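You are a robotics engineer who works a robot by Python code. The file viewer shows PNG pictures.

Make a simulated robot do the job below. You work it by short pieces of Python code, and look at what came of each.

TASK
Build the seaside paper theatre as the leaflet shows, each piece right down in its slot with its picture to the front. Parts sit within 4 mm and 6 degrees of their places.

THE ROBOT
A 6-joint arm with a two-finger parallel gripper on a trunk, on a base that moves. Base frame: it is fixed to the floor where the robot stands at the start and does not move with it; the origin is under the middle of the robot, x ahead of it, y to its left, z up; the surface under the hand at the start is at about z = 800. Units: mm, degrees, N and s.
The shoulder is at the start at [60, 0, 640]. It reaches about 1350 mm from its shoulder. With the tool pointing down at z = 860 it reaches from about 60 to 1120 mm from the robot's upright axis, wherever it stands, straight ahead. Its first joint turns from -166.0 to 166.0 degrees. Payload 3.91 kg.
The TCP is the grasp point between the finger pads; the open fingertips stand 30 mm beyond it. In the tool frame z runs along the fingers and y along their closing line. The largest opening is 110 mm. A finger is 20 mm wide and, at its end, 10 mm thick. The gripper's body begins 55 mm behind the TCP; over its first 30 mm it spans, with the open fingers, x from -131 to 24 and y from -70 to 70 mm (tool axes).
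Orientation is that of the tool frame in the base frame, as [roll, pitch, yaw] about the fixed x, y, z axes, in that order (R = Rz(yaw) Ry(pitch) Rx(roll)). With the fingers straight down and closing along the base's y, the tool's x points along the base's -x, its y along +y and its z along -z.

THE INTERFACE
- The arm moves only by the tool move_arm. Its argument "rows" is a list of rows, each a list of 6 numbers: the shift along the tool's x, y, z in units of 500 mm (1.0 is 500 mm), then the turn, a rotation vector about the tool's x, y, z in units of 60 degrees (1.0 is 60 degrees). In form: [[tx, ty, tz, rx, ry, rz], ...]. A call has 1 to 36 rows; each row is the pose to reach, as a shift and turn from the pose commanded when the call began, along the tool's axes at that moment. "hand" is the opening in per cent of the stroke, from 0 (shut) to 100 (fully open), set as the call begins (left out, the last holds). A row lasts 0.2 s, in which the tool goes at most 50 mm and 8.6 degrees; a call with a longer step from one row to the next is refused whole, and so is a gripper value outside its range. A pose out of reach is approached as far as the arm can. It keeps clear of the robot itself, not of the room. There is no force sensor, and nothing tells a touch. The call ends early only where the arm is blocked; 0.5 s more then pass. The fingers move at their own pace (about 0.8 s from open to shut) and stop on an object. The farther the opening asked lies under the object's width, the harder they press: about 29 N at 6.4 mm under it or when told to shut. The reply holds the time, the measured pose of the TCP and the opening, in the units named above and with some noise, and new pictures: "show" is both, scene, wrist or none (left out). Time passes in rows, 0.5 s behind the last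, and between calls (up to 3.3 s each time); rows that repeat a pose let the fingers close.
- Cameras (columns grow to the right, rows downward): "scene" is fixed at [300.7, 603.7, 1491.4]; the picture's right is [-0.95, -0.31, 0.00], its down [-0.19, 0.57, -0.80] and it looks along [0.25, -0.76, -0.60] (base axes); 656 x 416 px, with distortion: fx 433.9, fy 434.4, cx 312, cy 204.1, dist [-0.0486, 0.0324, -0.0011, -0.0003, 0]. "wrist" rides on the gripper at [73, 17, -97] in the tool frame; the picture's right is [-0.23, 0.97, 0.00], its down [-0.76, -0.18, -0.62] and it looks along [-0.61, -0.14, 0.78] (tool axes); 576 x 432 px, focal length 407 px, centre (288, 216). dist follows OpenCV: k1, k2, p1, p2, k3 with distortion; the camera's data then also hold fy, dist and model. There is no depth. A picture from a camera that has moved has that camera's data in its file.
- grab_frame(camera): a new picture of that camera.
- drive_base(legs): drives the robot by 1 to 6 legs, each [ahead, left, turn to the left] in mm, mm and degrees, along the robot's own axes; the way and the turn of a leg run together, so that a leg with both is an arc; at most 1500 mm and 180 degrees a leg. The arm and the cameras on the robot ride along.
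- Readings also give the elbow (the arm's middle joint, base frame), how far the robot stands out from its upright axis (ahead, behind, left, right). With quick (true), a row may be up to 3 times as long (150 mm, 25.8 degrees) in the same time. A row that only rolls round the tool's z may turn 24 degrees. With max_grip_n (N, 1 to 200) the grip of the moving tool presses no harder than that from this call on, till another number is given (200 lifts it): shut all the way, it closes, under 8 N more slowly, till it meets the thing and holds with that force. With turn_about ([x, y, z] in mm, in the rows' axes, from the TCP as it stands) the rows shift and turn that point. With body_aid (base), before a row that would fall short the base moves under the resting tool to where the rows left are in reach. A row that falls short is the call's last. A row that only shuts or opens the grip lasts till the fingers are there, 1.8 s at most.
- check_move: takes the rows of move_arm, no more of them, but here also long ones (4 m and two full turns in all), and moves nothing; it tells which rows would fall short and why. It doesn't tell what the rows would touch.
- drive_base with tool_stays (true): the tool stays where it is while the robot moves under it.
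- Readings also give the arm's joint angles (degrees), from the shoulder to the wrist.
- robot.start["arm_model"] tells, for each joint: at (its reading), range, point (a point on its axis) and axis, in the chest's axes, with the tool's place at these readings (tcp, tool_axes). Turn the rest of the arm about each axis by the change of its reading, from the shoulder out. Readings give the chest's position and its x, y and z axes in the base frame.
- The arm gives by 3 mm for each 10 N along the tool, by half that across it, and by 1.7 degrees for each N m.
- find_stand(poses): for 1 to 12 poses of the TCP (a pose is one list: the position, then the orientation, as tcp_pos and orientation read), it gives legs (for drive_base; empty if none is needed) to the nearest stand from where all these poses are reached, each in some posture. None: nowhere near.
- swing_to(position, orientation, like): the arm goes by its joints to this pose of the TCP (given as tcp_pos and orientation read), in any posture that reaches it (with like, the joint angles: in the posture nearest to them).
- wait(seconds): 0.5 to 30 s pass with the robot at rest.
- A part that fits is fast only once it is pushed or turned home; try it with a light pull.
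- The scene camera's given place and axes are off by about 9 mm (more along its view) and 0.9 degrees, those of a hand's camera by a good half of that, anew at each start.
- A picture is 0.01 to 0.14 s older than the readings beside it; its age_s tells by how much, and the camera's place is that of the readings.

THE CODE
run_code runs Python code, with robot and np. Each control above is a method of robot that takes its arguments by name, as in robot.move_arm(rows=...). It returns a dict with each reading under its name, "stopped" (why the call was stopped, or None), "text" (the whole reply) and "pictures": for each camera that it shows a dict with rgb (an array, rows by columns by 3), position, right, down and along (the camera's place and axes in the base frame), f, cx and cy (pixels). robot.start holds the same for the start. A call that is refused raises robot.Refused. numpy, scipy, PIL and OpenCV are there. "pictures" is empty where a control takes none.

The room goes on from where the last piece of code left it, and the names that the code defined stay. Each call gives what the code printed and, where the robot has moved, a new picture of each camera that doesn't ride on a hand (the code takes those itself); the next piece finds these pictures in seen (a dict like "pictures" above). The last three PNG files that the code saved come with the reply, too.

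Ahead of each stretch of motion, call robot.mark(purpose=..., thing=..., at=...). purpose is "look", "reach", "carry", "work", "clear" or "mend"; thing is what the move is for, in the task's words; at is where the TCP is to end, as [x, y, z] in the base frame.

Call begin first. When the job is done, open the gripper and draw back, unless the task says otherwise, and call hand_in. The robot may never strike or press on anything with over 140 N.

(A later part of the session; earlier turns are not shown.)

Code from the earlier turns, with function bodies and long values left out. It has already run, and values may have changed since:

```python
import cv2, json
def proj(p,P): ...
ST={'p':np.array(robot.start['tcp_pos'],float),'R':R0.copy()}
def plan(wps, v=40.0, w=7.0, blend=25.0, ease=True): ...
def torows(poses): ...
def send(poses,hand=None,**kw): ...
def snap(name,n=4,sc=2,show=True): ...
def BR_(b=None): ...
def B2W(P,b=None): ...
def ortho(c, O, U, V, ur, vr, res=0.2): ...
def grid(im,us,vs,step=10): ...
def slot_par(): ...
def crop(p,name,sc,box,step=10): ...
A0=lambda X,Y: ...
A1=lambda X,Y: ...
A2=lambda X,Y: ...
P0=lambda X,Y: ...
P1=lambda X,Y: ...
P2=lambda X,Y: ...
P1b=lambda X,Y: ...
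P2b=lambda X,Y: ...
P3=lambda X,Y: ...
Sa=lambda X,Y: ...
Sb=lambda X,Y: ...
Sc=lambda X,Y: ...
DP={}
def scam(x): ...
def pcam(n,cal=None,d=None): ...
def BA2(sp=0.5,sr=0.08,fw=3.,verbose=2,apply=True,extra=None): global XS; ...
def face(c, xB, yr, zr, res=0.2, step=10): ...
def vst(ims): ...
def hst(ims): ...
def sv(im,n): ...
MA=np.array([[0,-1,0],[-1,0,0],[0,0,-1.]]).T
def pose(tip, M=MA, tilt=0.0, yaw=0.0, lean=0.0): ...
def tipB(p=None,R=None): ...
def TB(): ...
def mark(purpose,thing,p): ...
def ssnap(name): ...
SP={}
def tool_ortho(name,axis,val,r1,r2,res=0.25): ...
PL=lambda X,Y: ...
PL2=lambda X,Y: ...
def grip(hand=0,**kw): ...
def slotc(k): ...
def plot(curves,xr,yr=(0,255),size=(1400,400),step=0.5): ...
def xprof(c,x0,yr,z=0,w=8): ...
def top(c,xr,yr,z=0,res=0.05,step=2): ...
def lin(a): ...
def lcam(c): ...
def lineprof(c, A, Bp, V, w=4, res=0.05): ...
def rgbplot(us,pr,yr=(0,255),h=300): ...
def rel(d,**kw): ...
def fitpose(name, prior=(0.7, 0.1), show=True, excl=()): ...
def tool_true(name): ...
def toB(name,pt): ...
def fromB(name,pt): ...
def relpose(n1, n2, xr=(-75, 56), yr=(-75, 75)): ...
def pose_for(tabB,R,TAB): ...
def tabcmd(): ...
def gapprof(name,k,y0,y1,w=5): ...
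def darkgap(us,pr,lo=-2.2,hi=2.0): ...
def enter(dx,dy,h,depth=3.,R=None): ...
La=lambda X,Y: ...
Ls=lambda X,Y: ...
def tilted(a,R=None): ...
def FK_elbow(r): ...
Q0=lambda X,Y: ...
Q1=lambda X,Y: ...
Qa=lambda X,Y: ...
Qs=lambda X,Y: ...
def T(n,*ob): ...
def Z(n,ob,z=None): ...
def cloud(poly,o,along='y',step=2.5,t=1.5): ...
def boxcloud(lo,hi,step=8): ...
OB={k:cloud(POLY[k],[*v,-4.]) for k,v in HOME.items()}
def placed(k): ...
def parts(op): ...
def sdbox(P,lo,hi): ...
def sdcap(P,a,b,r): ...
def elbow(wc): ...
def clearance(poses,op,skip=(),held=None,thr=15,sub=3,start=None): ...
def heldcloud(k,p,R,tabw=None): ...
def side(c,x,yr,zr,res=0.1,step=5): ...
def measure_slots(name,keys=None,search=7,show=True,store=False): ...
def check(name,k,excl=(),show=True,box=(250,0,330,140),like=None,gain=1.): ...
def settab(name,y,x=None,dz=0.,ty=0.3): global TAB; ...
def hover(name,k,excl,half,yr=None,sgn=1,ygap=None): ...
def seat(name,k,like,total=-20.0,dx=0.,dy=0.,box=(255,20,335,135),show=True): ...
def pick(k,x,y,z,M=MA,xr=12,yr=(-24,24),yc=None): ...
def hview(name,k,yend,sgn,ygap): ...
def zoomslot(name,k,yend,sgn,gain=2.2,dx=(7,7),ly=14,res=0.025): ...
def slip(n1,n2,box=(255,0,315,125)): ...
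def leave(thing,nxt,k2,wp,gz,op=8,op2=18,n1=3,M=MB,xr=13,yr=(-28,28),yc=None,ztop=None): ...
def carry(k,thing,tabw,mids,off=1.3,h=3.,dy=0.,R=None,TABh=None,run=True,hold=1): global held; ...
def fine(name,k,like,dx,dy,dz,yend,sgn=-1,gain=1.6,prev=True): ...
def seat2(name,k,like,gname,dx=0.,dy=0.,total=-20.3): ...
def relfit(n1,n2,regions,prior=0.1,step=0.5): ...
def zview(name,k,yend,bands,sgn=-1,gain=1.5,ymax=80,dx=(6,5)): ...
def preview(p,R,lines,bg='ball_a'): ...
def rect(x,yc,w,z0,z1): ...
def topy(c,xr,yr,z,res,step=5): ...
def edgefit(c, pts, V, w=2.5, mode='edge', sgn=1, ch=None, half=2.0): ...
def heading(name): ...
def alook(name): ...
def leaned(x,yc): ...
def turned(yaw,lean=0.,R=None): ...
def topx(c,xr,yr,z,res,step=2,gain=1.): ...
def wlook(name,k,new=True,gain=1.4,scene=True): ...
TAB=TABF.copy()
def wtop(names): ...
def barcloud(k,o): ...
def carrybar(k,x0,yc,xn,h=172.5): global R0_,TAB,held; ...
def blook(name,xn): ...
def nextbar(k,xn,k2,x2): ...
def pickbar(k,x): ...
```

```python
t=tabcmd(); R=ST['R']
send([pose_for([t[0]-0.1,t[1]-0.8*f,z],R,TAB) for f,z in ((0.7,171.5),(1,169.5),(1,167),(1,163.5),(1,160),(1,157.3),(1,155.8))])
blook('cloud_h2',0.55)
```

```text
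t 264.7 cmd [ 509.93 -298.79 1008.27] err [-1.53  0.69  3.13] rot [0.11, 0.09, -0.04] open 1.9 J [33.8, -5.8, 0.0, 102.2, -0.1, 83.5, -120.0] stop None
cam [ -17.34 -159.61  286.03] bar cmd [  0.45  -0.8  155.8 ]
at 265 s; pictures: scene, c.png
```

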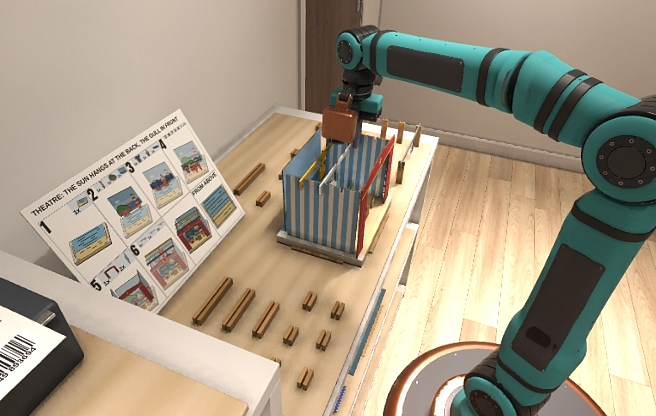

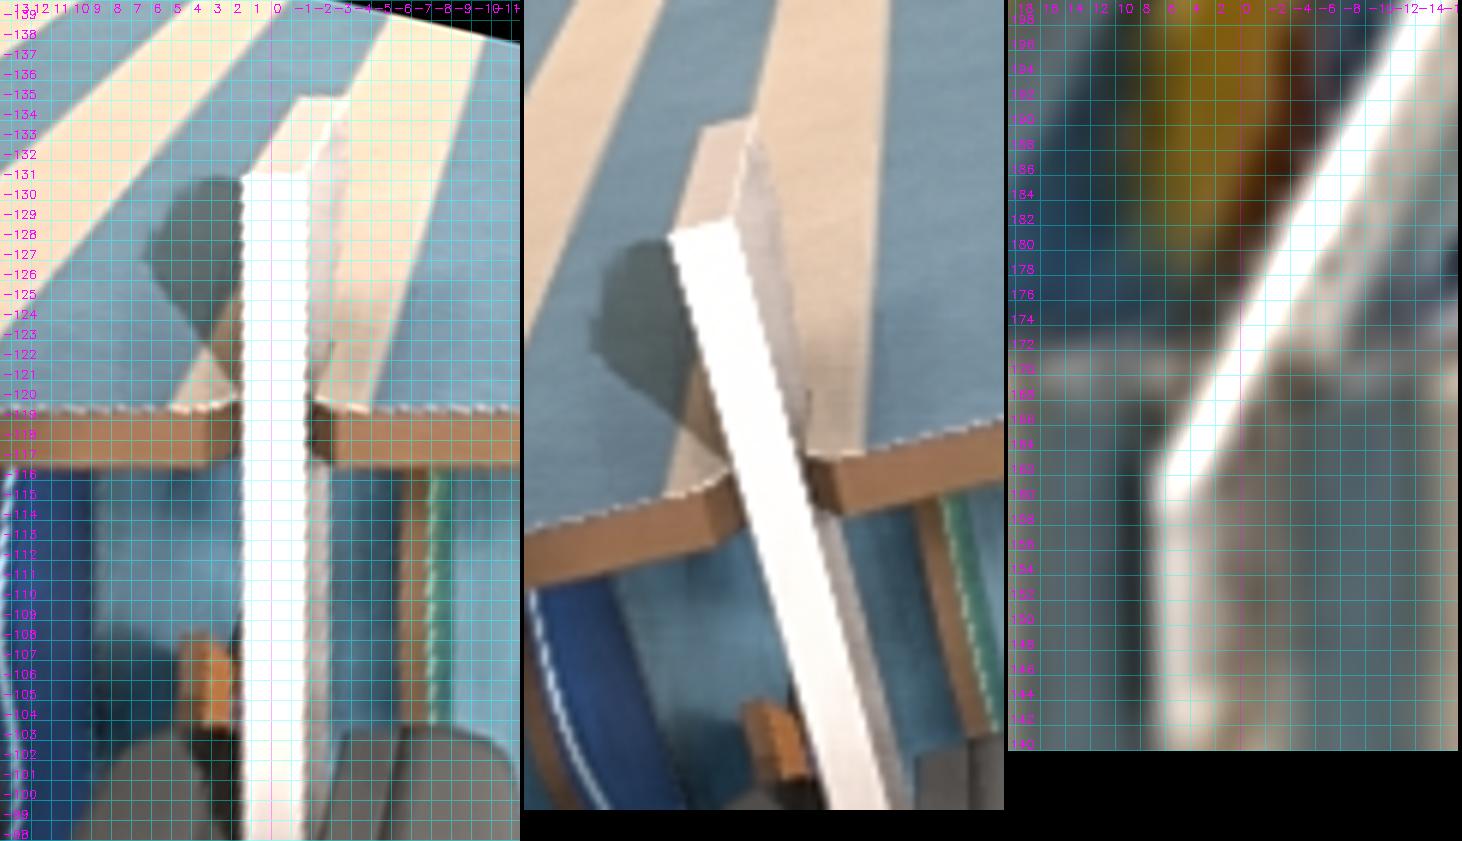

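```python
nextbar('cloud',0.55,'gull',-98.0)
```

```text
clear: cloud/tip+ 3@1, cloud/tip- 3@1, cloud/fing+ 6@1, cloud/fing- 7@1  rows 3
  clear: gull/tip- 14@12, gull/tip+ 14@12, wallB/tip+ 17@1, wallB/tip- 17@1, cloud/tip- 19@1, cloud/tip+ 21@1, postgull/tip+ 23@12, postgull/tip- 23@12  rows 12
every row is in reach
t 265.6 cmd [ 509.93 -298.79 1008.27] err [-1.53  0.29  1.03] rot [0.11, 0.09, -0.04] open 9.7 J [33.7, -5.7, 0.0, 102.5, -0.1, 83.2, -120.0] stop None
t 266.7 cmd [ 509.08 -302.17 1042.92] err [-1.78  1.07  1.28] rot [0.11, 0.09, -0.04] open 9.7 J [34.1, -5.7, 0.0, 98.8, 0.0, 86.8, -120.3] stop None
t 269.5 cmd [ 388.89 -635.07  924.67] err [-3.19  2.07  0.13] rot [0.01, 0.2, -0.04] open 19.9 J [62.8, 11.7, 0.0, 91.3, -0.1, 76.9, -149.0] stop None
at 270 s; pictures: scene, c.png
```

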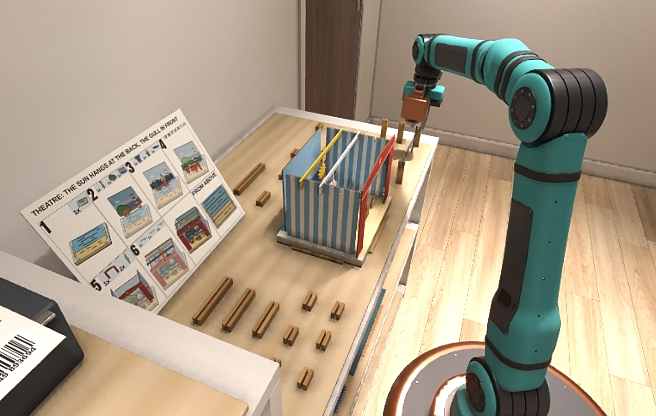

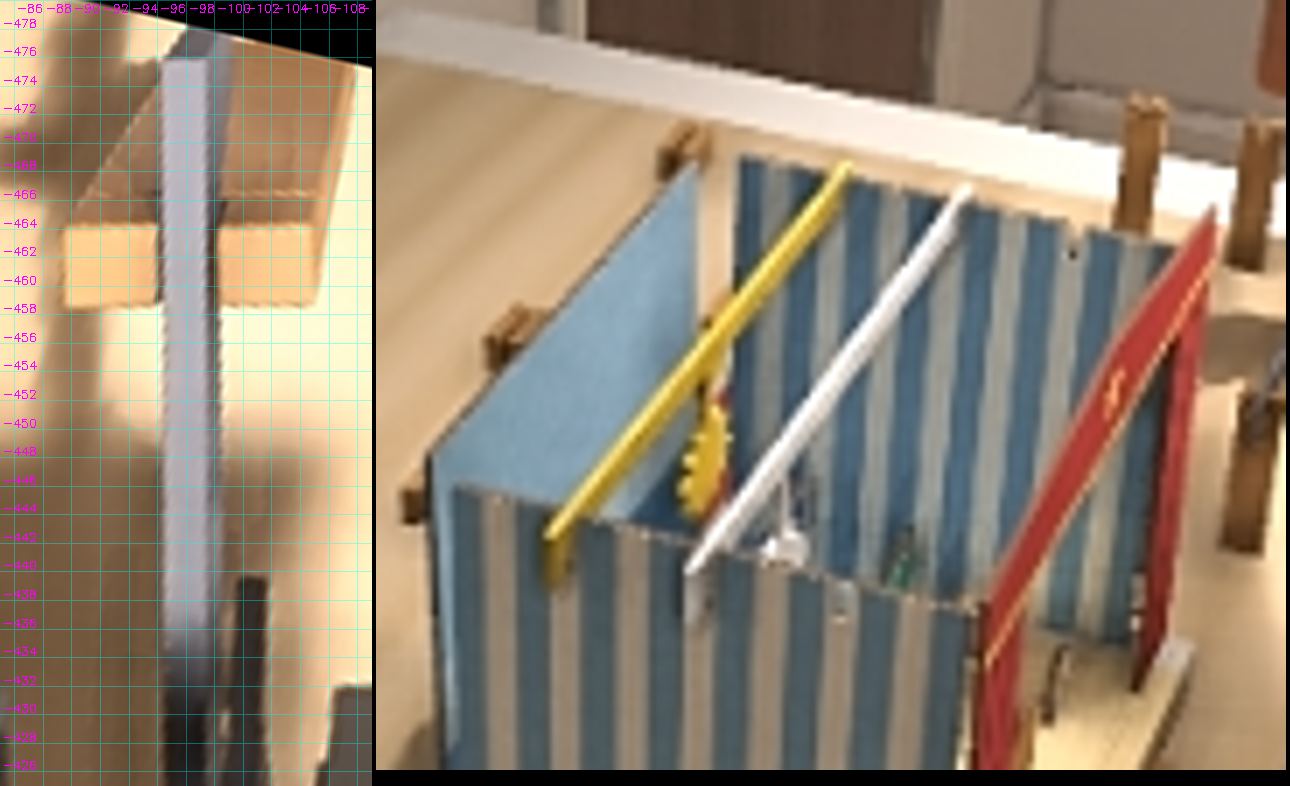

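```python
pickbar('gull',-98.0)
ims=[]
for n in ('wallB_h4','cloud_a','gull_a'):
    im,us,vs=ortho(SP[n],B2W([0,0,169]),BR_()[:,0],BR_()[:,1],(100,-100),(105,132),0.14); ims.append(grid(im*1.3,us,vs,5))
sv(vst(ims),'a.png')
```

```text
clear: postgull/tip+ 19@2, postgull/tip- 19@2  rows 3
t 270.6 cmd [ 388.89 -635.07  896.67] err [-3.39  1.37  0.63] rot [-0.09, 0.21, -0.04] open 19.9 J [62.8, 12.3, 0.0, 93.4, -0.1, 74.3, -149.0] stop None
t 271.4 cmd [ 388.89 -635.07  896.67] err [-2.29  0.97 -0.17] rot [0.02, 0.3, 0.06] open 2.0 J [62.8, 12.3, 0.0, 93.4, -0.2, 74.3, -149.0] stop None
at 271 s; pictures: scene, c.png, a.png
```

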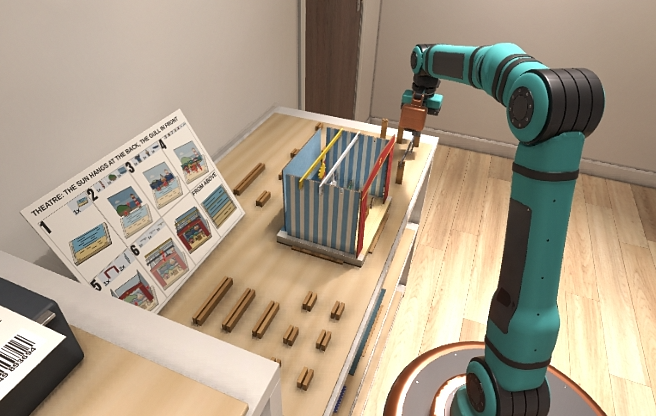

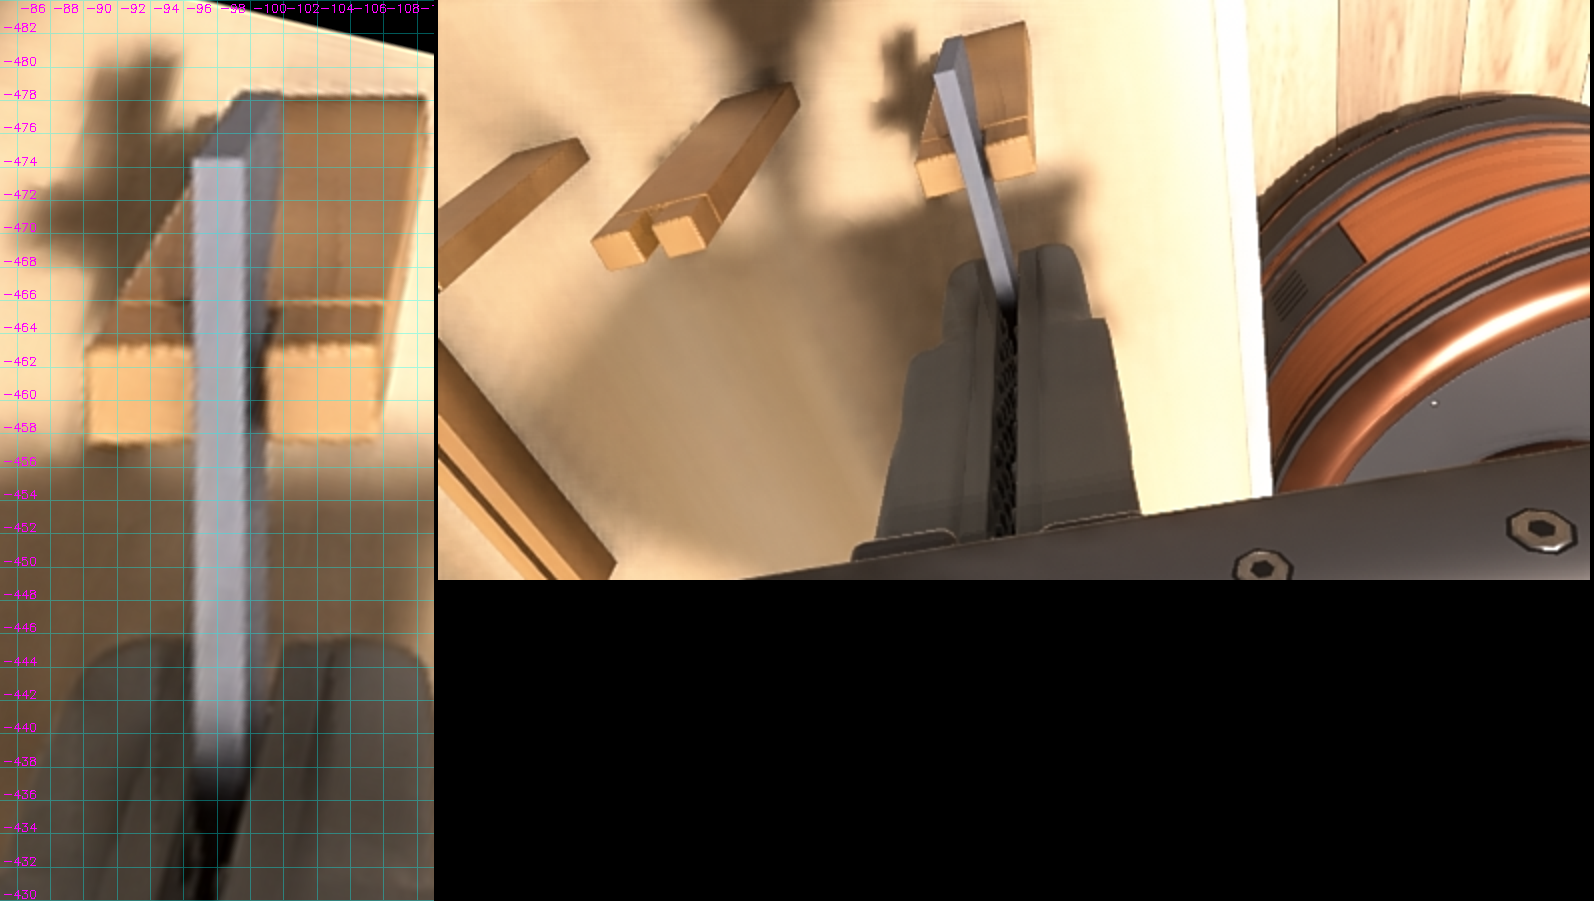

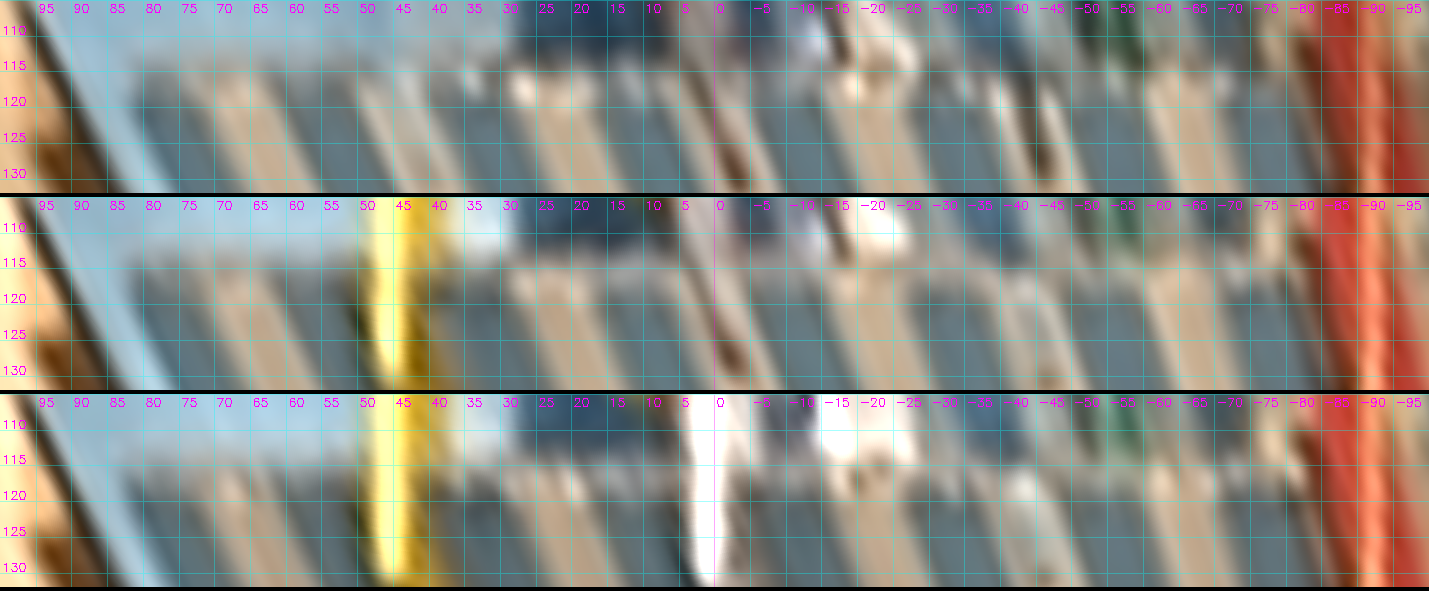

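```python
carrybar('gull',-98.15,-344.5,-43.45)
blook('gull_h',-43.45)
```

```text
TAB [-83.5    0.15  23.8 ]
  clear: wallB/held 2@20, wallA/held 2@20, wallB/tip+ 21@18, wallB/tip- 21@18, arch/held 22@7  rows 20
  clear: wallB/held 19@14, arch/held 22@7  rows 15
every row is in reach 20
t 275.9 cmd [ 466.09 -294.91 1024.97] err [-1.89  1.11  1.23] rot [-0.01, -0.1, -0.14] open 2.0 J [36.1, -9.5, 0.0, 104.3, 0.1, 85.0, -122.3] stop None
cam [ -61.34 -158.61  302.73] bar cmd [-43.45   0.   172.5 ]
at 276 s; pictures: scene, c.png
```

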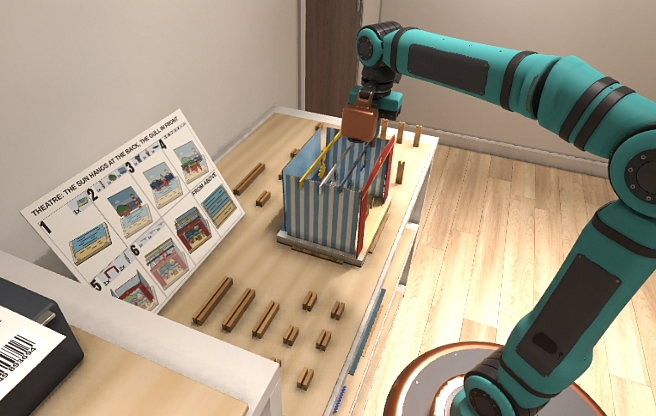

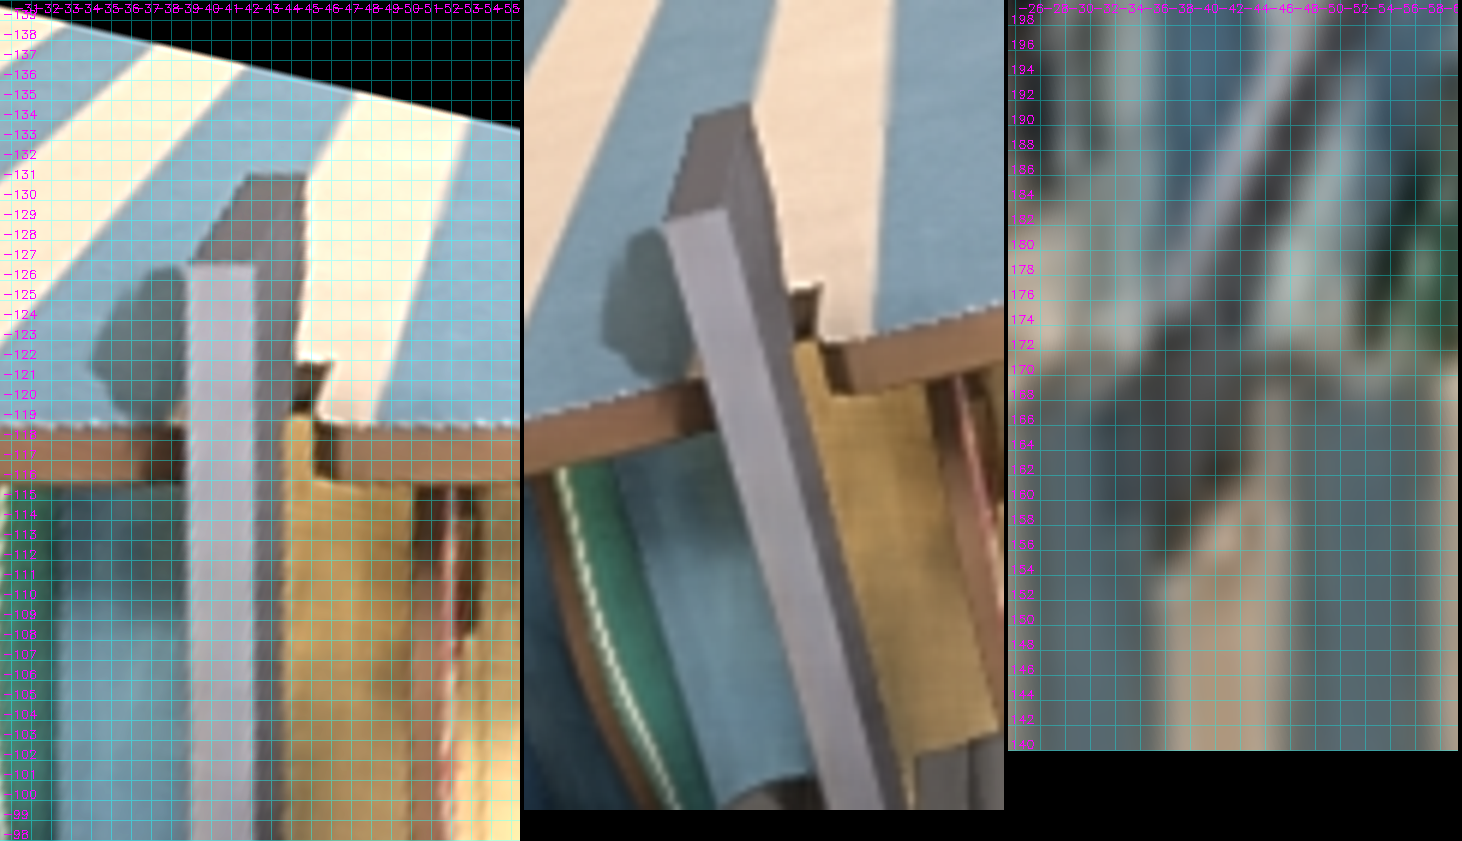

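```python
t=tabcmd(); R=ST['R']
send([pose_for([t[0]-0.8*f,t[1]-0.3*f,z],R,TAB) for f,z in ((0.7,171.5),(1,169.5),(1,167),(1,163.5),(1,160),(1,157.3),(1,155.6))])
blook('gull_h2',-43.45)
```

```text
t 277.4 cmd [ 465.27 -295.15 1008.07] err [-2.47  2.15  2.33] rot [0.09, -0.11, -0.14] open 2.0 J [36.2, -9.5, 0.0, 105.8, 0.1, 83.5, -122.4] stop None
cam [ -62.14 -158.91  285.83] bar cmd [-44.25  -0.3  155.6 ]
at 277 s; pictures: scene, c.png
```

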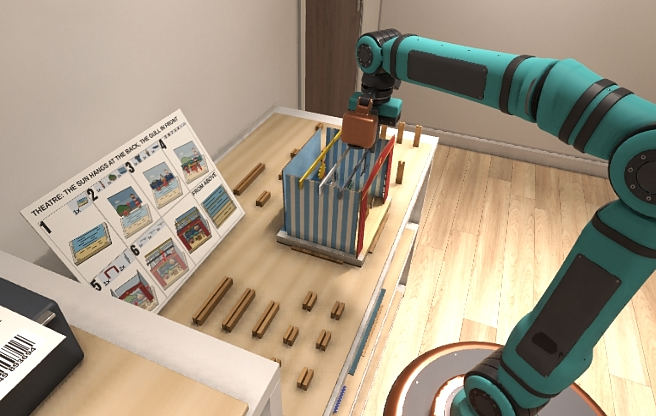

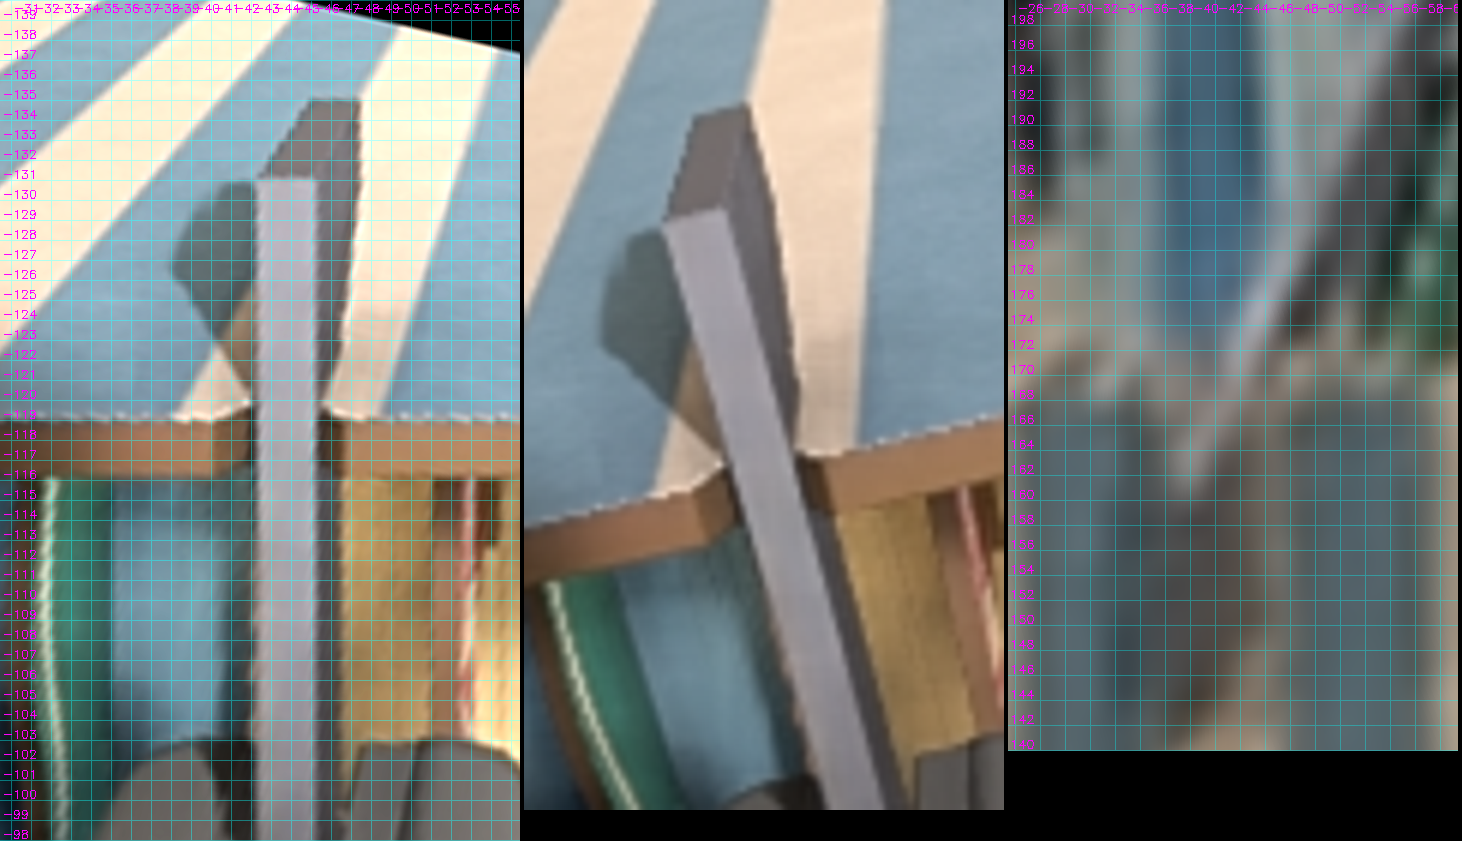

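```python
OB['gull']=barcloud('gull',[-43.8,0,157.5]); t=tipB(); R=ST['R'].copy()
wp=[(ST['p']+[0,0,60],R,18),pose([-175,-125,285],MA,lean=-8)]
ps_=plan(wp,v=35); n1=5; d=clearance(ps_[:n1],8.8,thr=12); d2=clearance(ps_[n1:],110,thr=30,start=ps_[n1-1])
txt=robot.check_move(rows=torows(ps_))['text']; print(txt,[np.round(tipB(*p)) for p in ps_])
d3=clearance(ps_[n1+1:],110,thr=30,start=ps_[n1]); 
assert d>0.8 and d2>8 and 'every row' in txt
mark('clear','gull bar',ps_[-1][0]); grip(8); send(ps_[:n1]); send(ps_[n1:],hand=100)
snap('final',n=8,sc=2); s_=ssnap('final'); sv(crop(s_,None,7,(265,105,415,275)),'c.png')
```

```text
clear: gull/tip- 3@1, gull/tip+ 3@1, gull/fing- 6@1, gull/fing+ 7@1  rows 5
  clear: all > 30  rows 5
every row is in reach [array([-44., -84., 155.]), array([-44., -84., 170.]), array([-44., -84., 187.]), array([-44., -84., 204.]), array([-62., -89., 220.]), array([-88., -98., 235.]), array([-115., -106.,  250.]), array([-142., -115.,  266.]), array([-166., -122.,  280.]), array([-175., -125.,  285.])]
  clear: all > 30  rows 4
t 278.0 cmd [ 465.27 -295.15 1008.07] err [-1.27  0.05  0.63] rot [0.21, 0.09, -0.14] open 9.9 J [36.3, -9.4, 0.0, 106.0, 0.1, 83.4, -122.5] stop None
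t 279.6 cmd [ 446.64 -299.52 1078.28] err [-2.14  2.12  0.92] rot [0.01, 0.08, -0.04] open 9.9 J [38.1, -10.8, 0.0, 99.8, 0.8, 90.0, -124.3] stop None
t 281.3 cmd [ 327.78 -327.4  1143.38] err [-1.28  1.    1.72] rot [-0.08, 0.31, 0.16] open 109.9 J [53.9, -17.2, 0.0, 98.5, 5.9, 93.7, -139.7] stop None
at 281 s; pictures: scene, final.png, c.png
```

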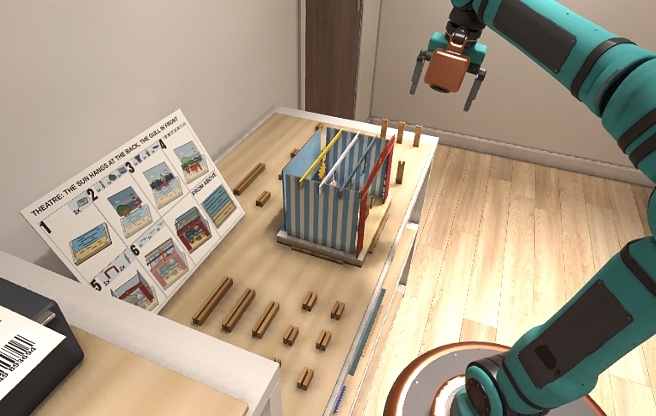

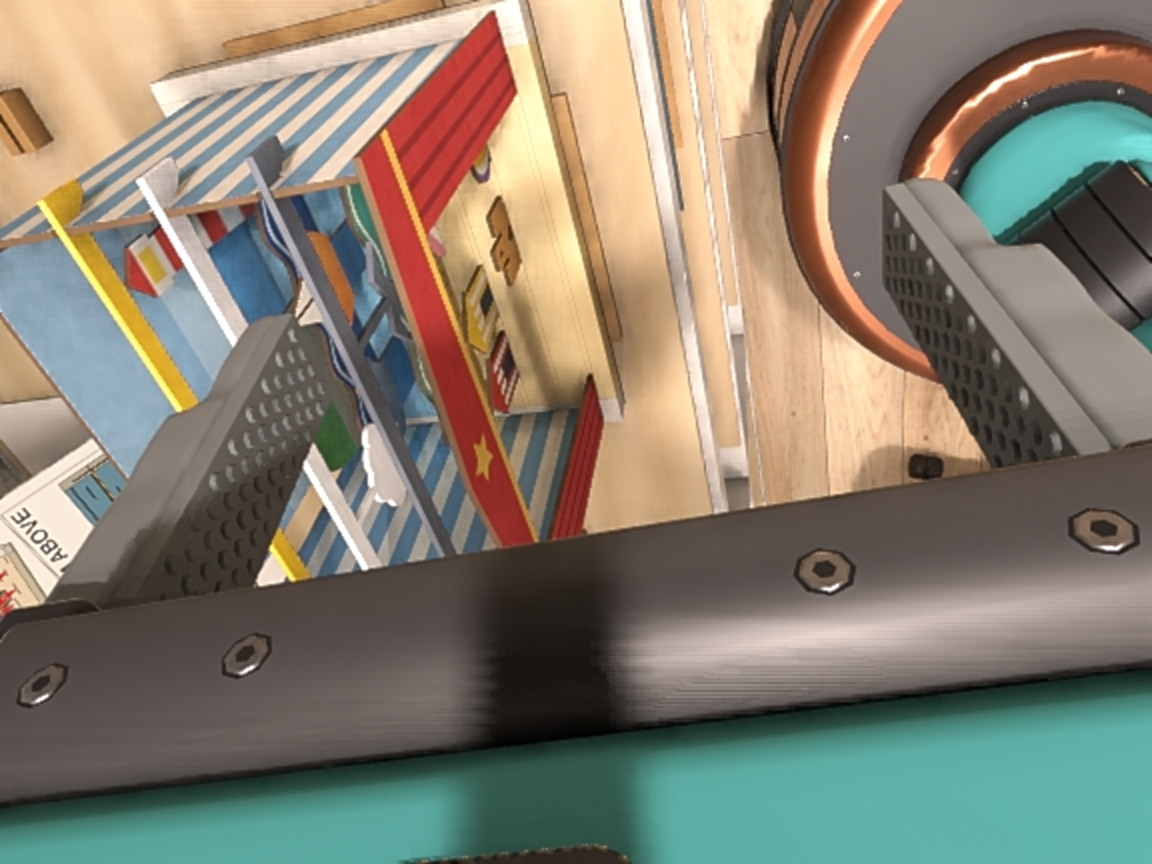

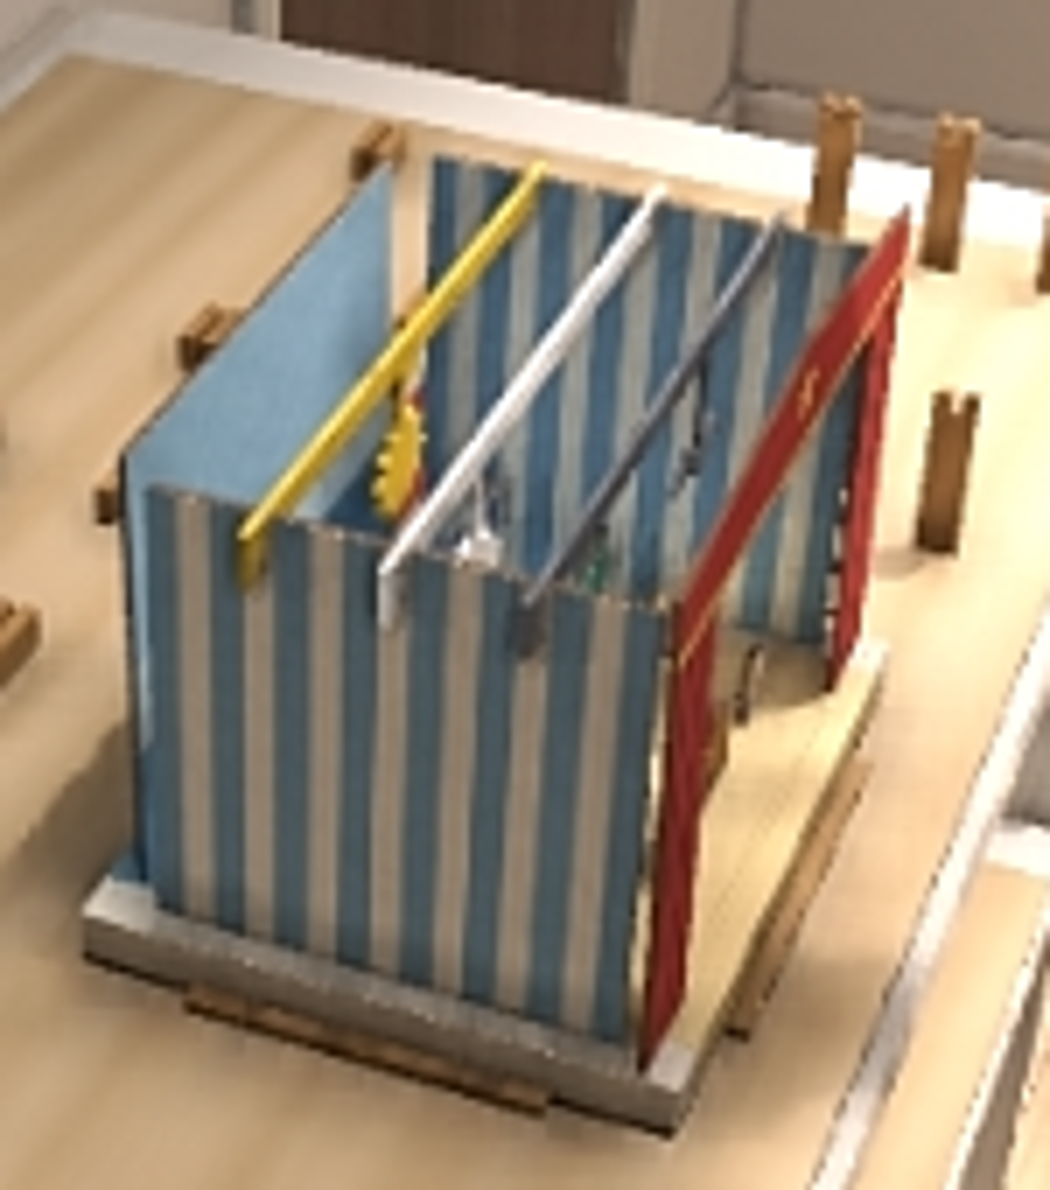

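```python
def overlay(c,lines,sc,box):
    im=np.ascontiguousarray(crop(c,None,sc,box)).astype(np.uint8)
    for L in lines:
        L=np.array(L,float); P=np.vstack([np.linspace(L[j],L[j+1],14) for j in range(len(L)-1)]); uv=proj(c,B2W(P))
        for u,v in uv: cv2.circle(im,(int((u-box[0]+.5)*sc),int((v-box[1]+.5)*sc)),2,(0,255,0),-1)
    return im
L=[[(x,-130,167.5),(x,130,167.5)] for x in (44.55,0.55,-43.45)]+[[(-81.7,y,169),(82.8,y,169)] for y in (-116.9,116.9)]+[[(-81.7,118.4,0),(82.8,118.4,0)],[(-91.3,128,0),(-91.3,128,180),(-91.3,0,195),(-91.3,-128,180)],[(92.5,108,0),(92.5,108,172),(92.5,-108,172)]]
sv(overlay(SP['final'],L,7,(265,105,415,275)),'c.png')
DP['final']=np.zeros(6); c=pcam('final')
sv(hst([side(c,-68.8,(20,-90),(60,-10),0.15,5),side(c,-44.9,(95,-10),(70,-10),0.15,5)]),'a.png')
```

```text
at 281 s; pictures: c.png, a.png
```

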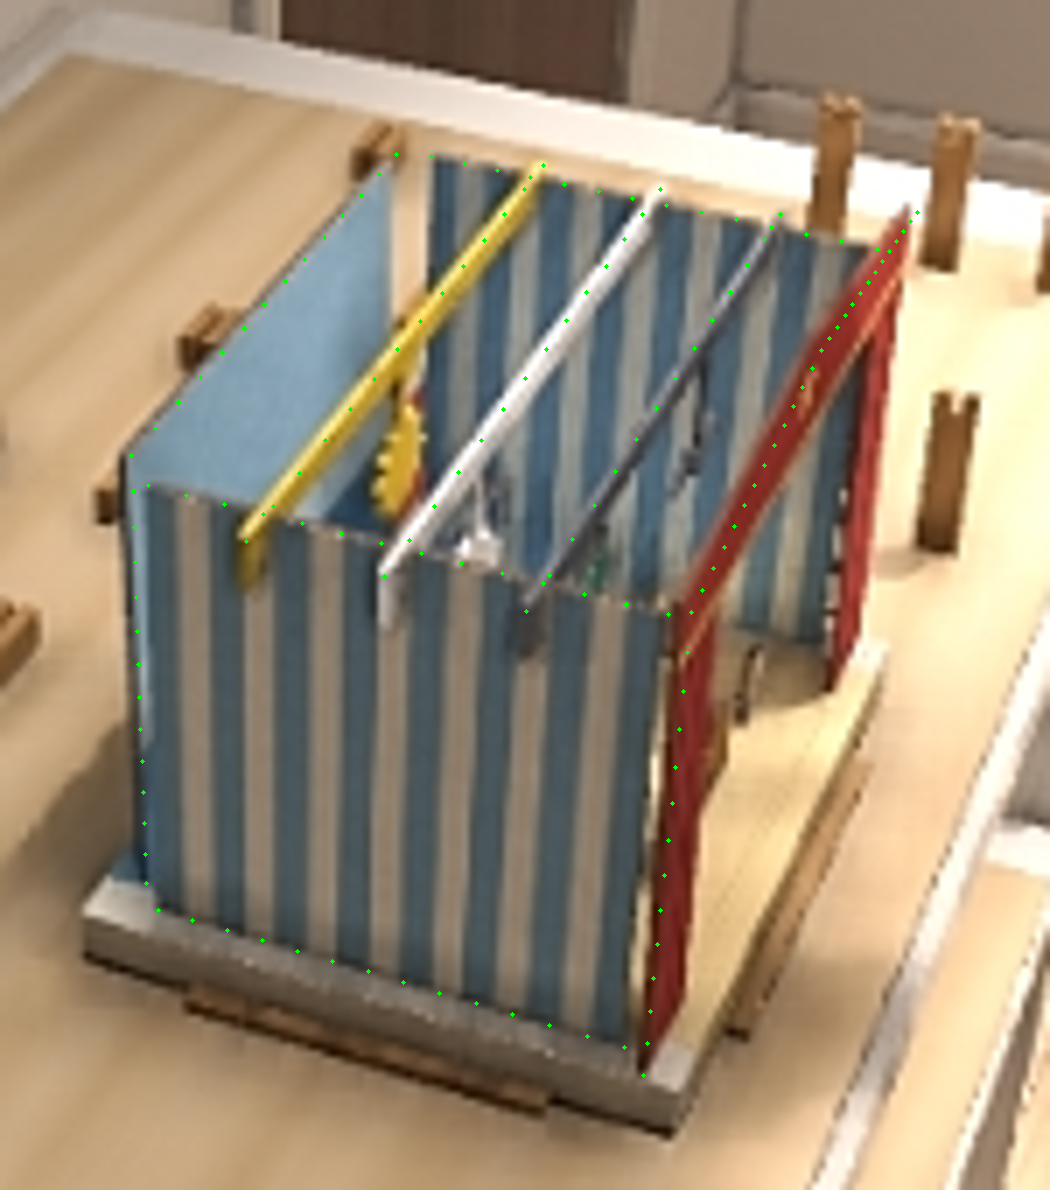

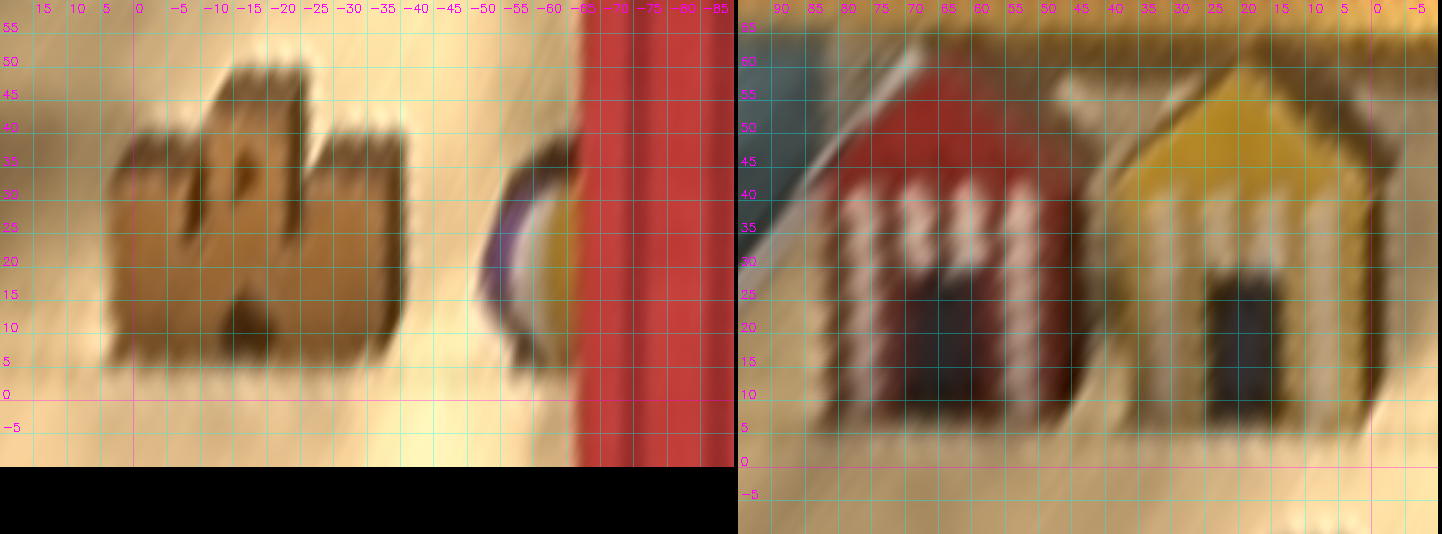

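Request:
hand_in()

```text
Handed in.
```

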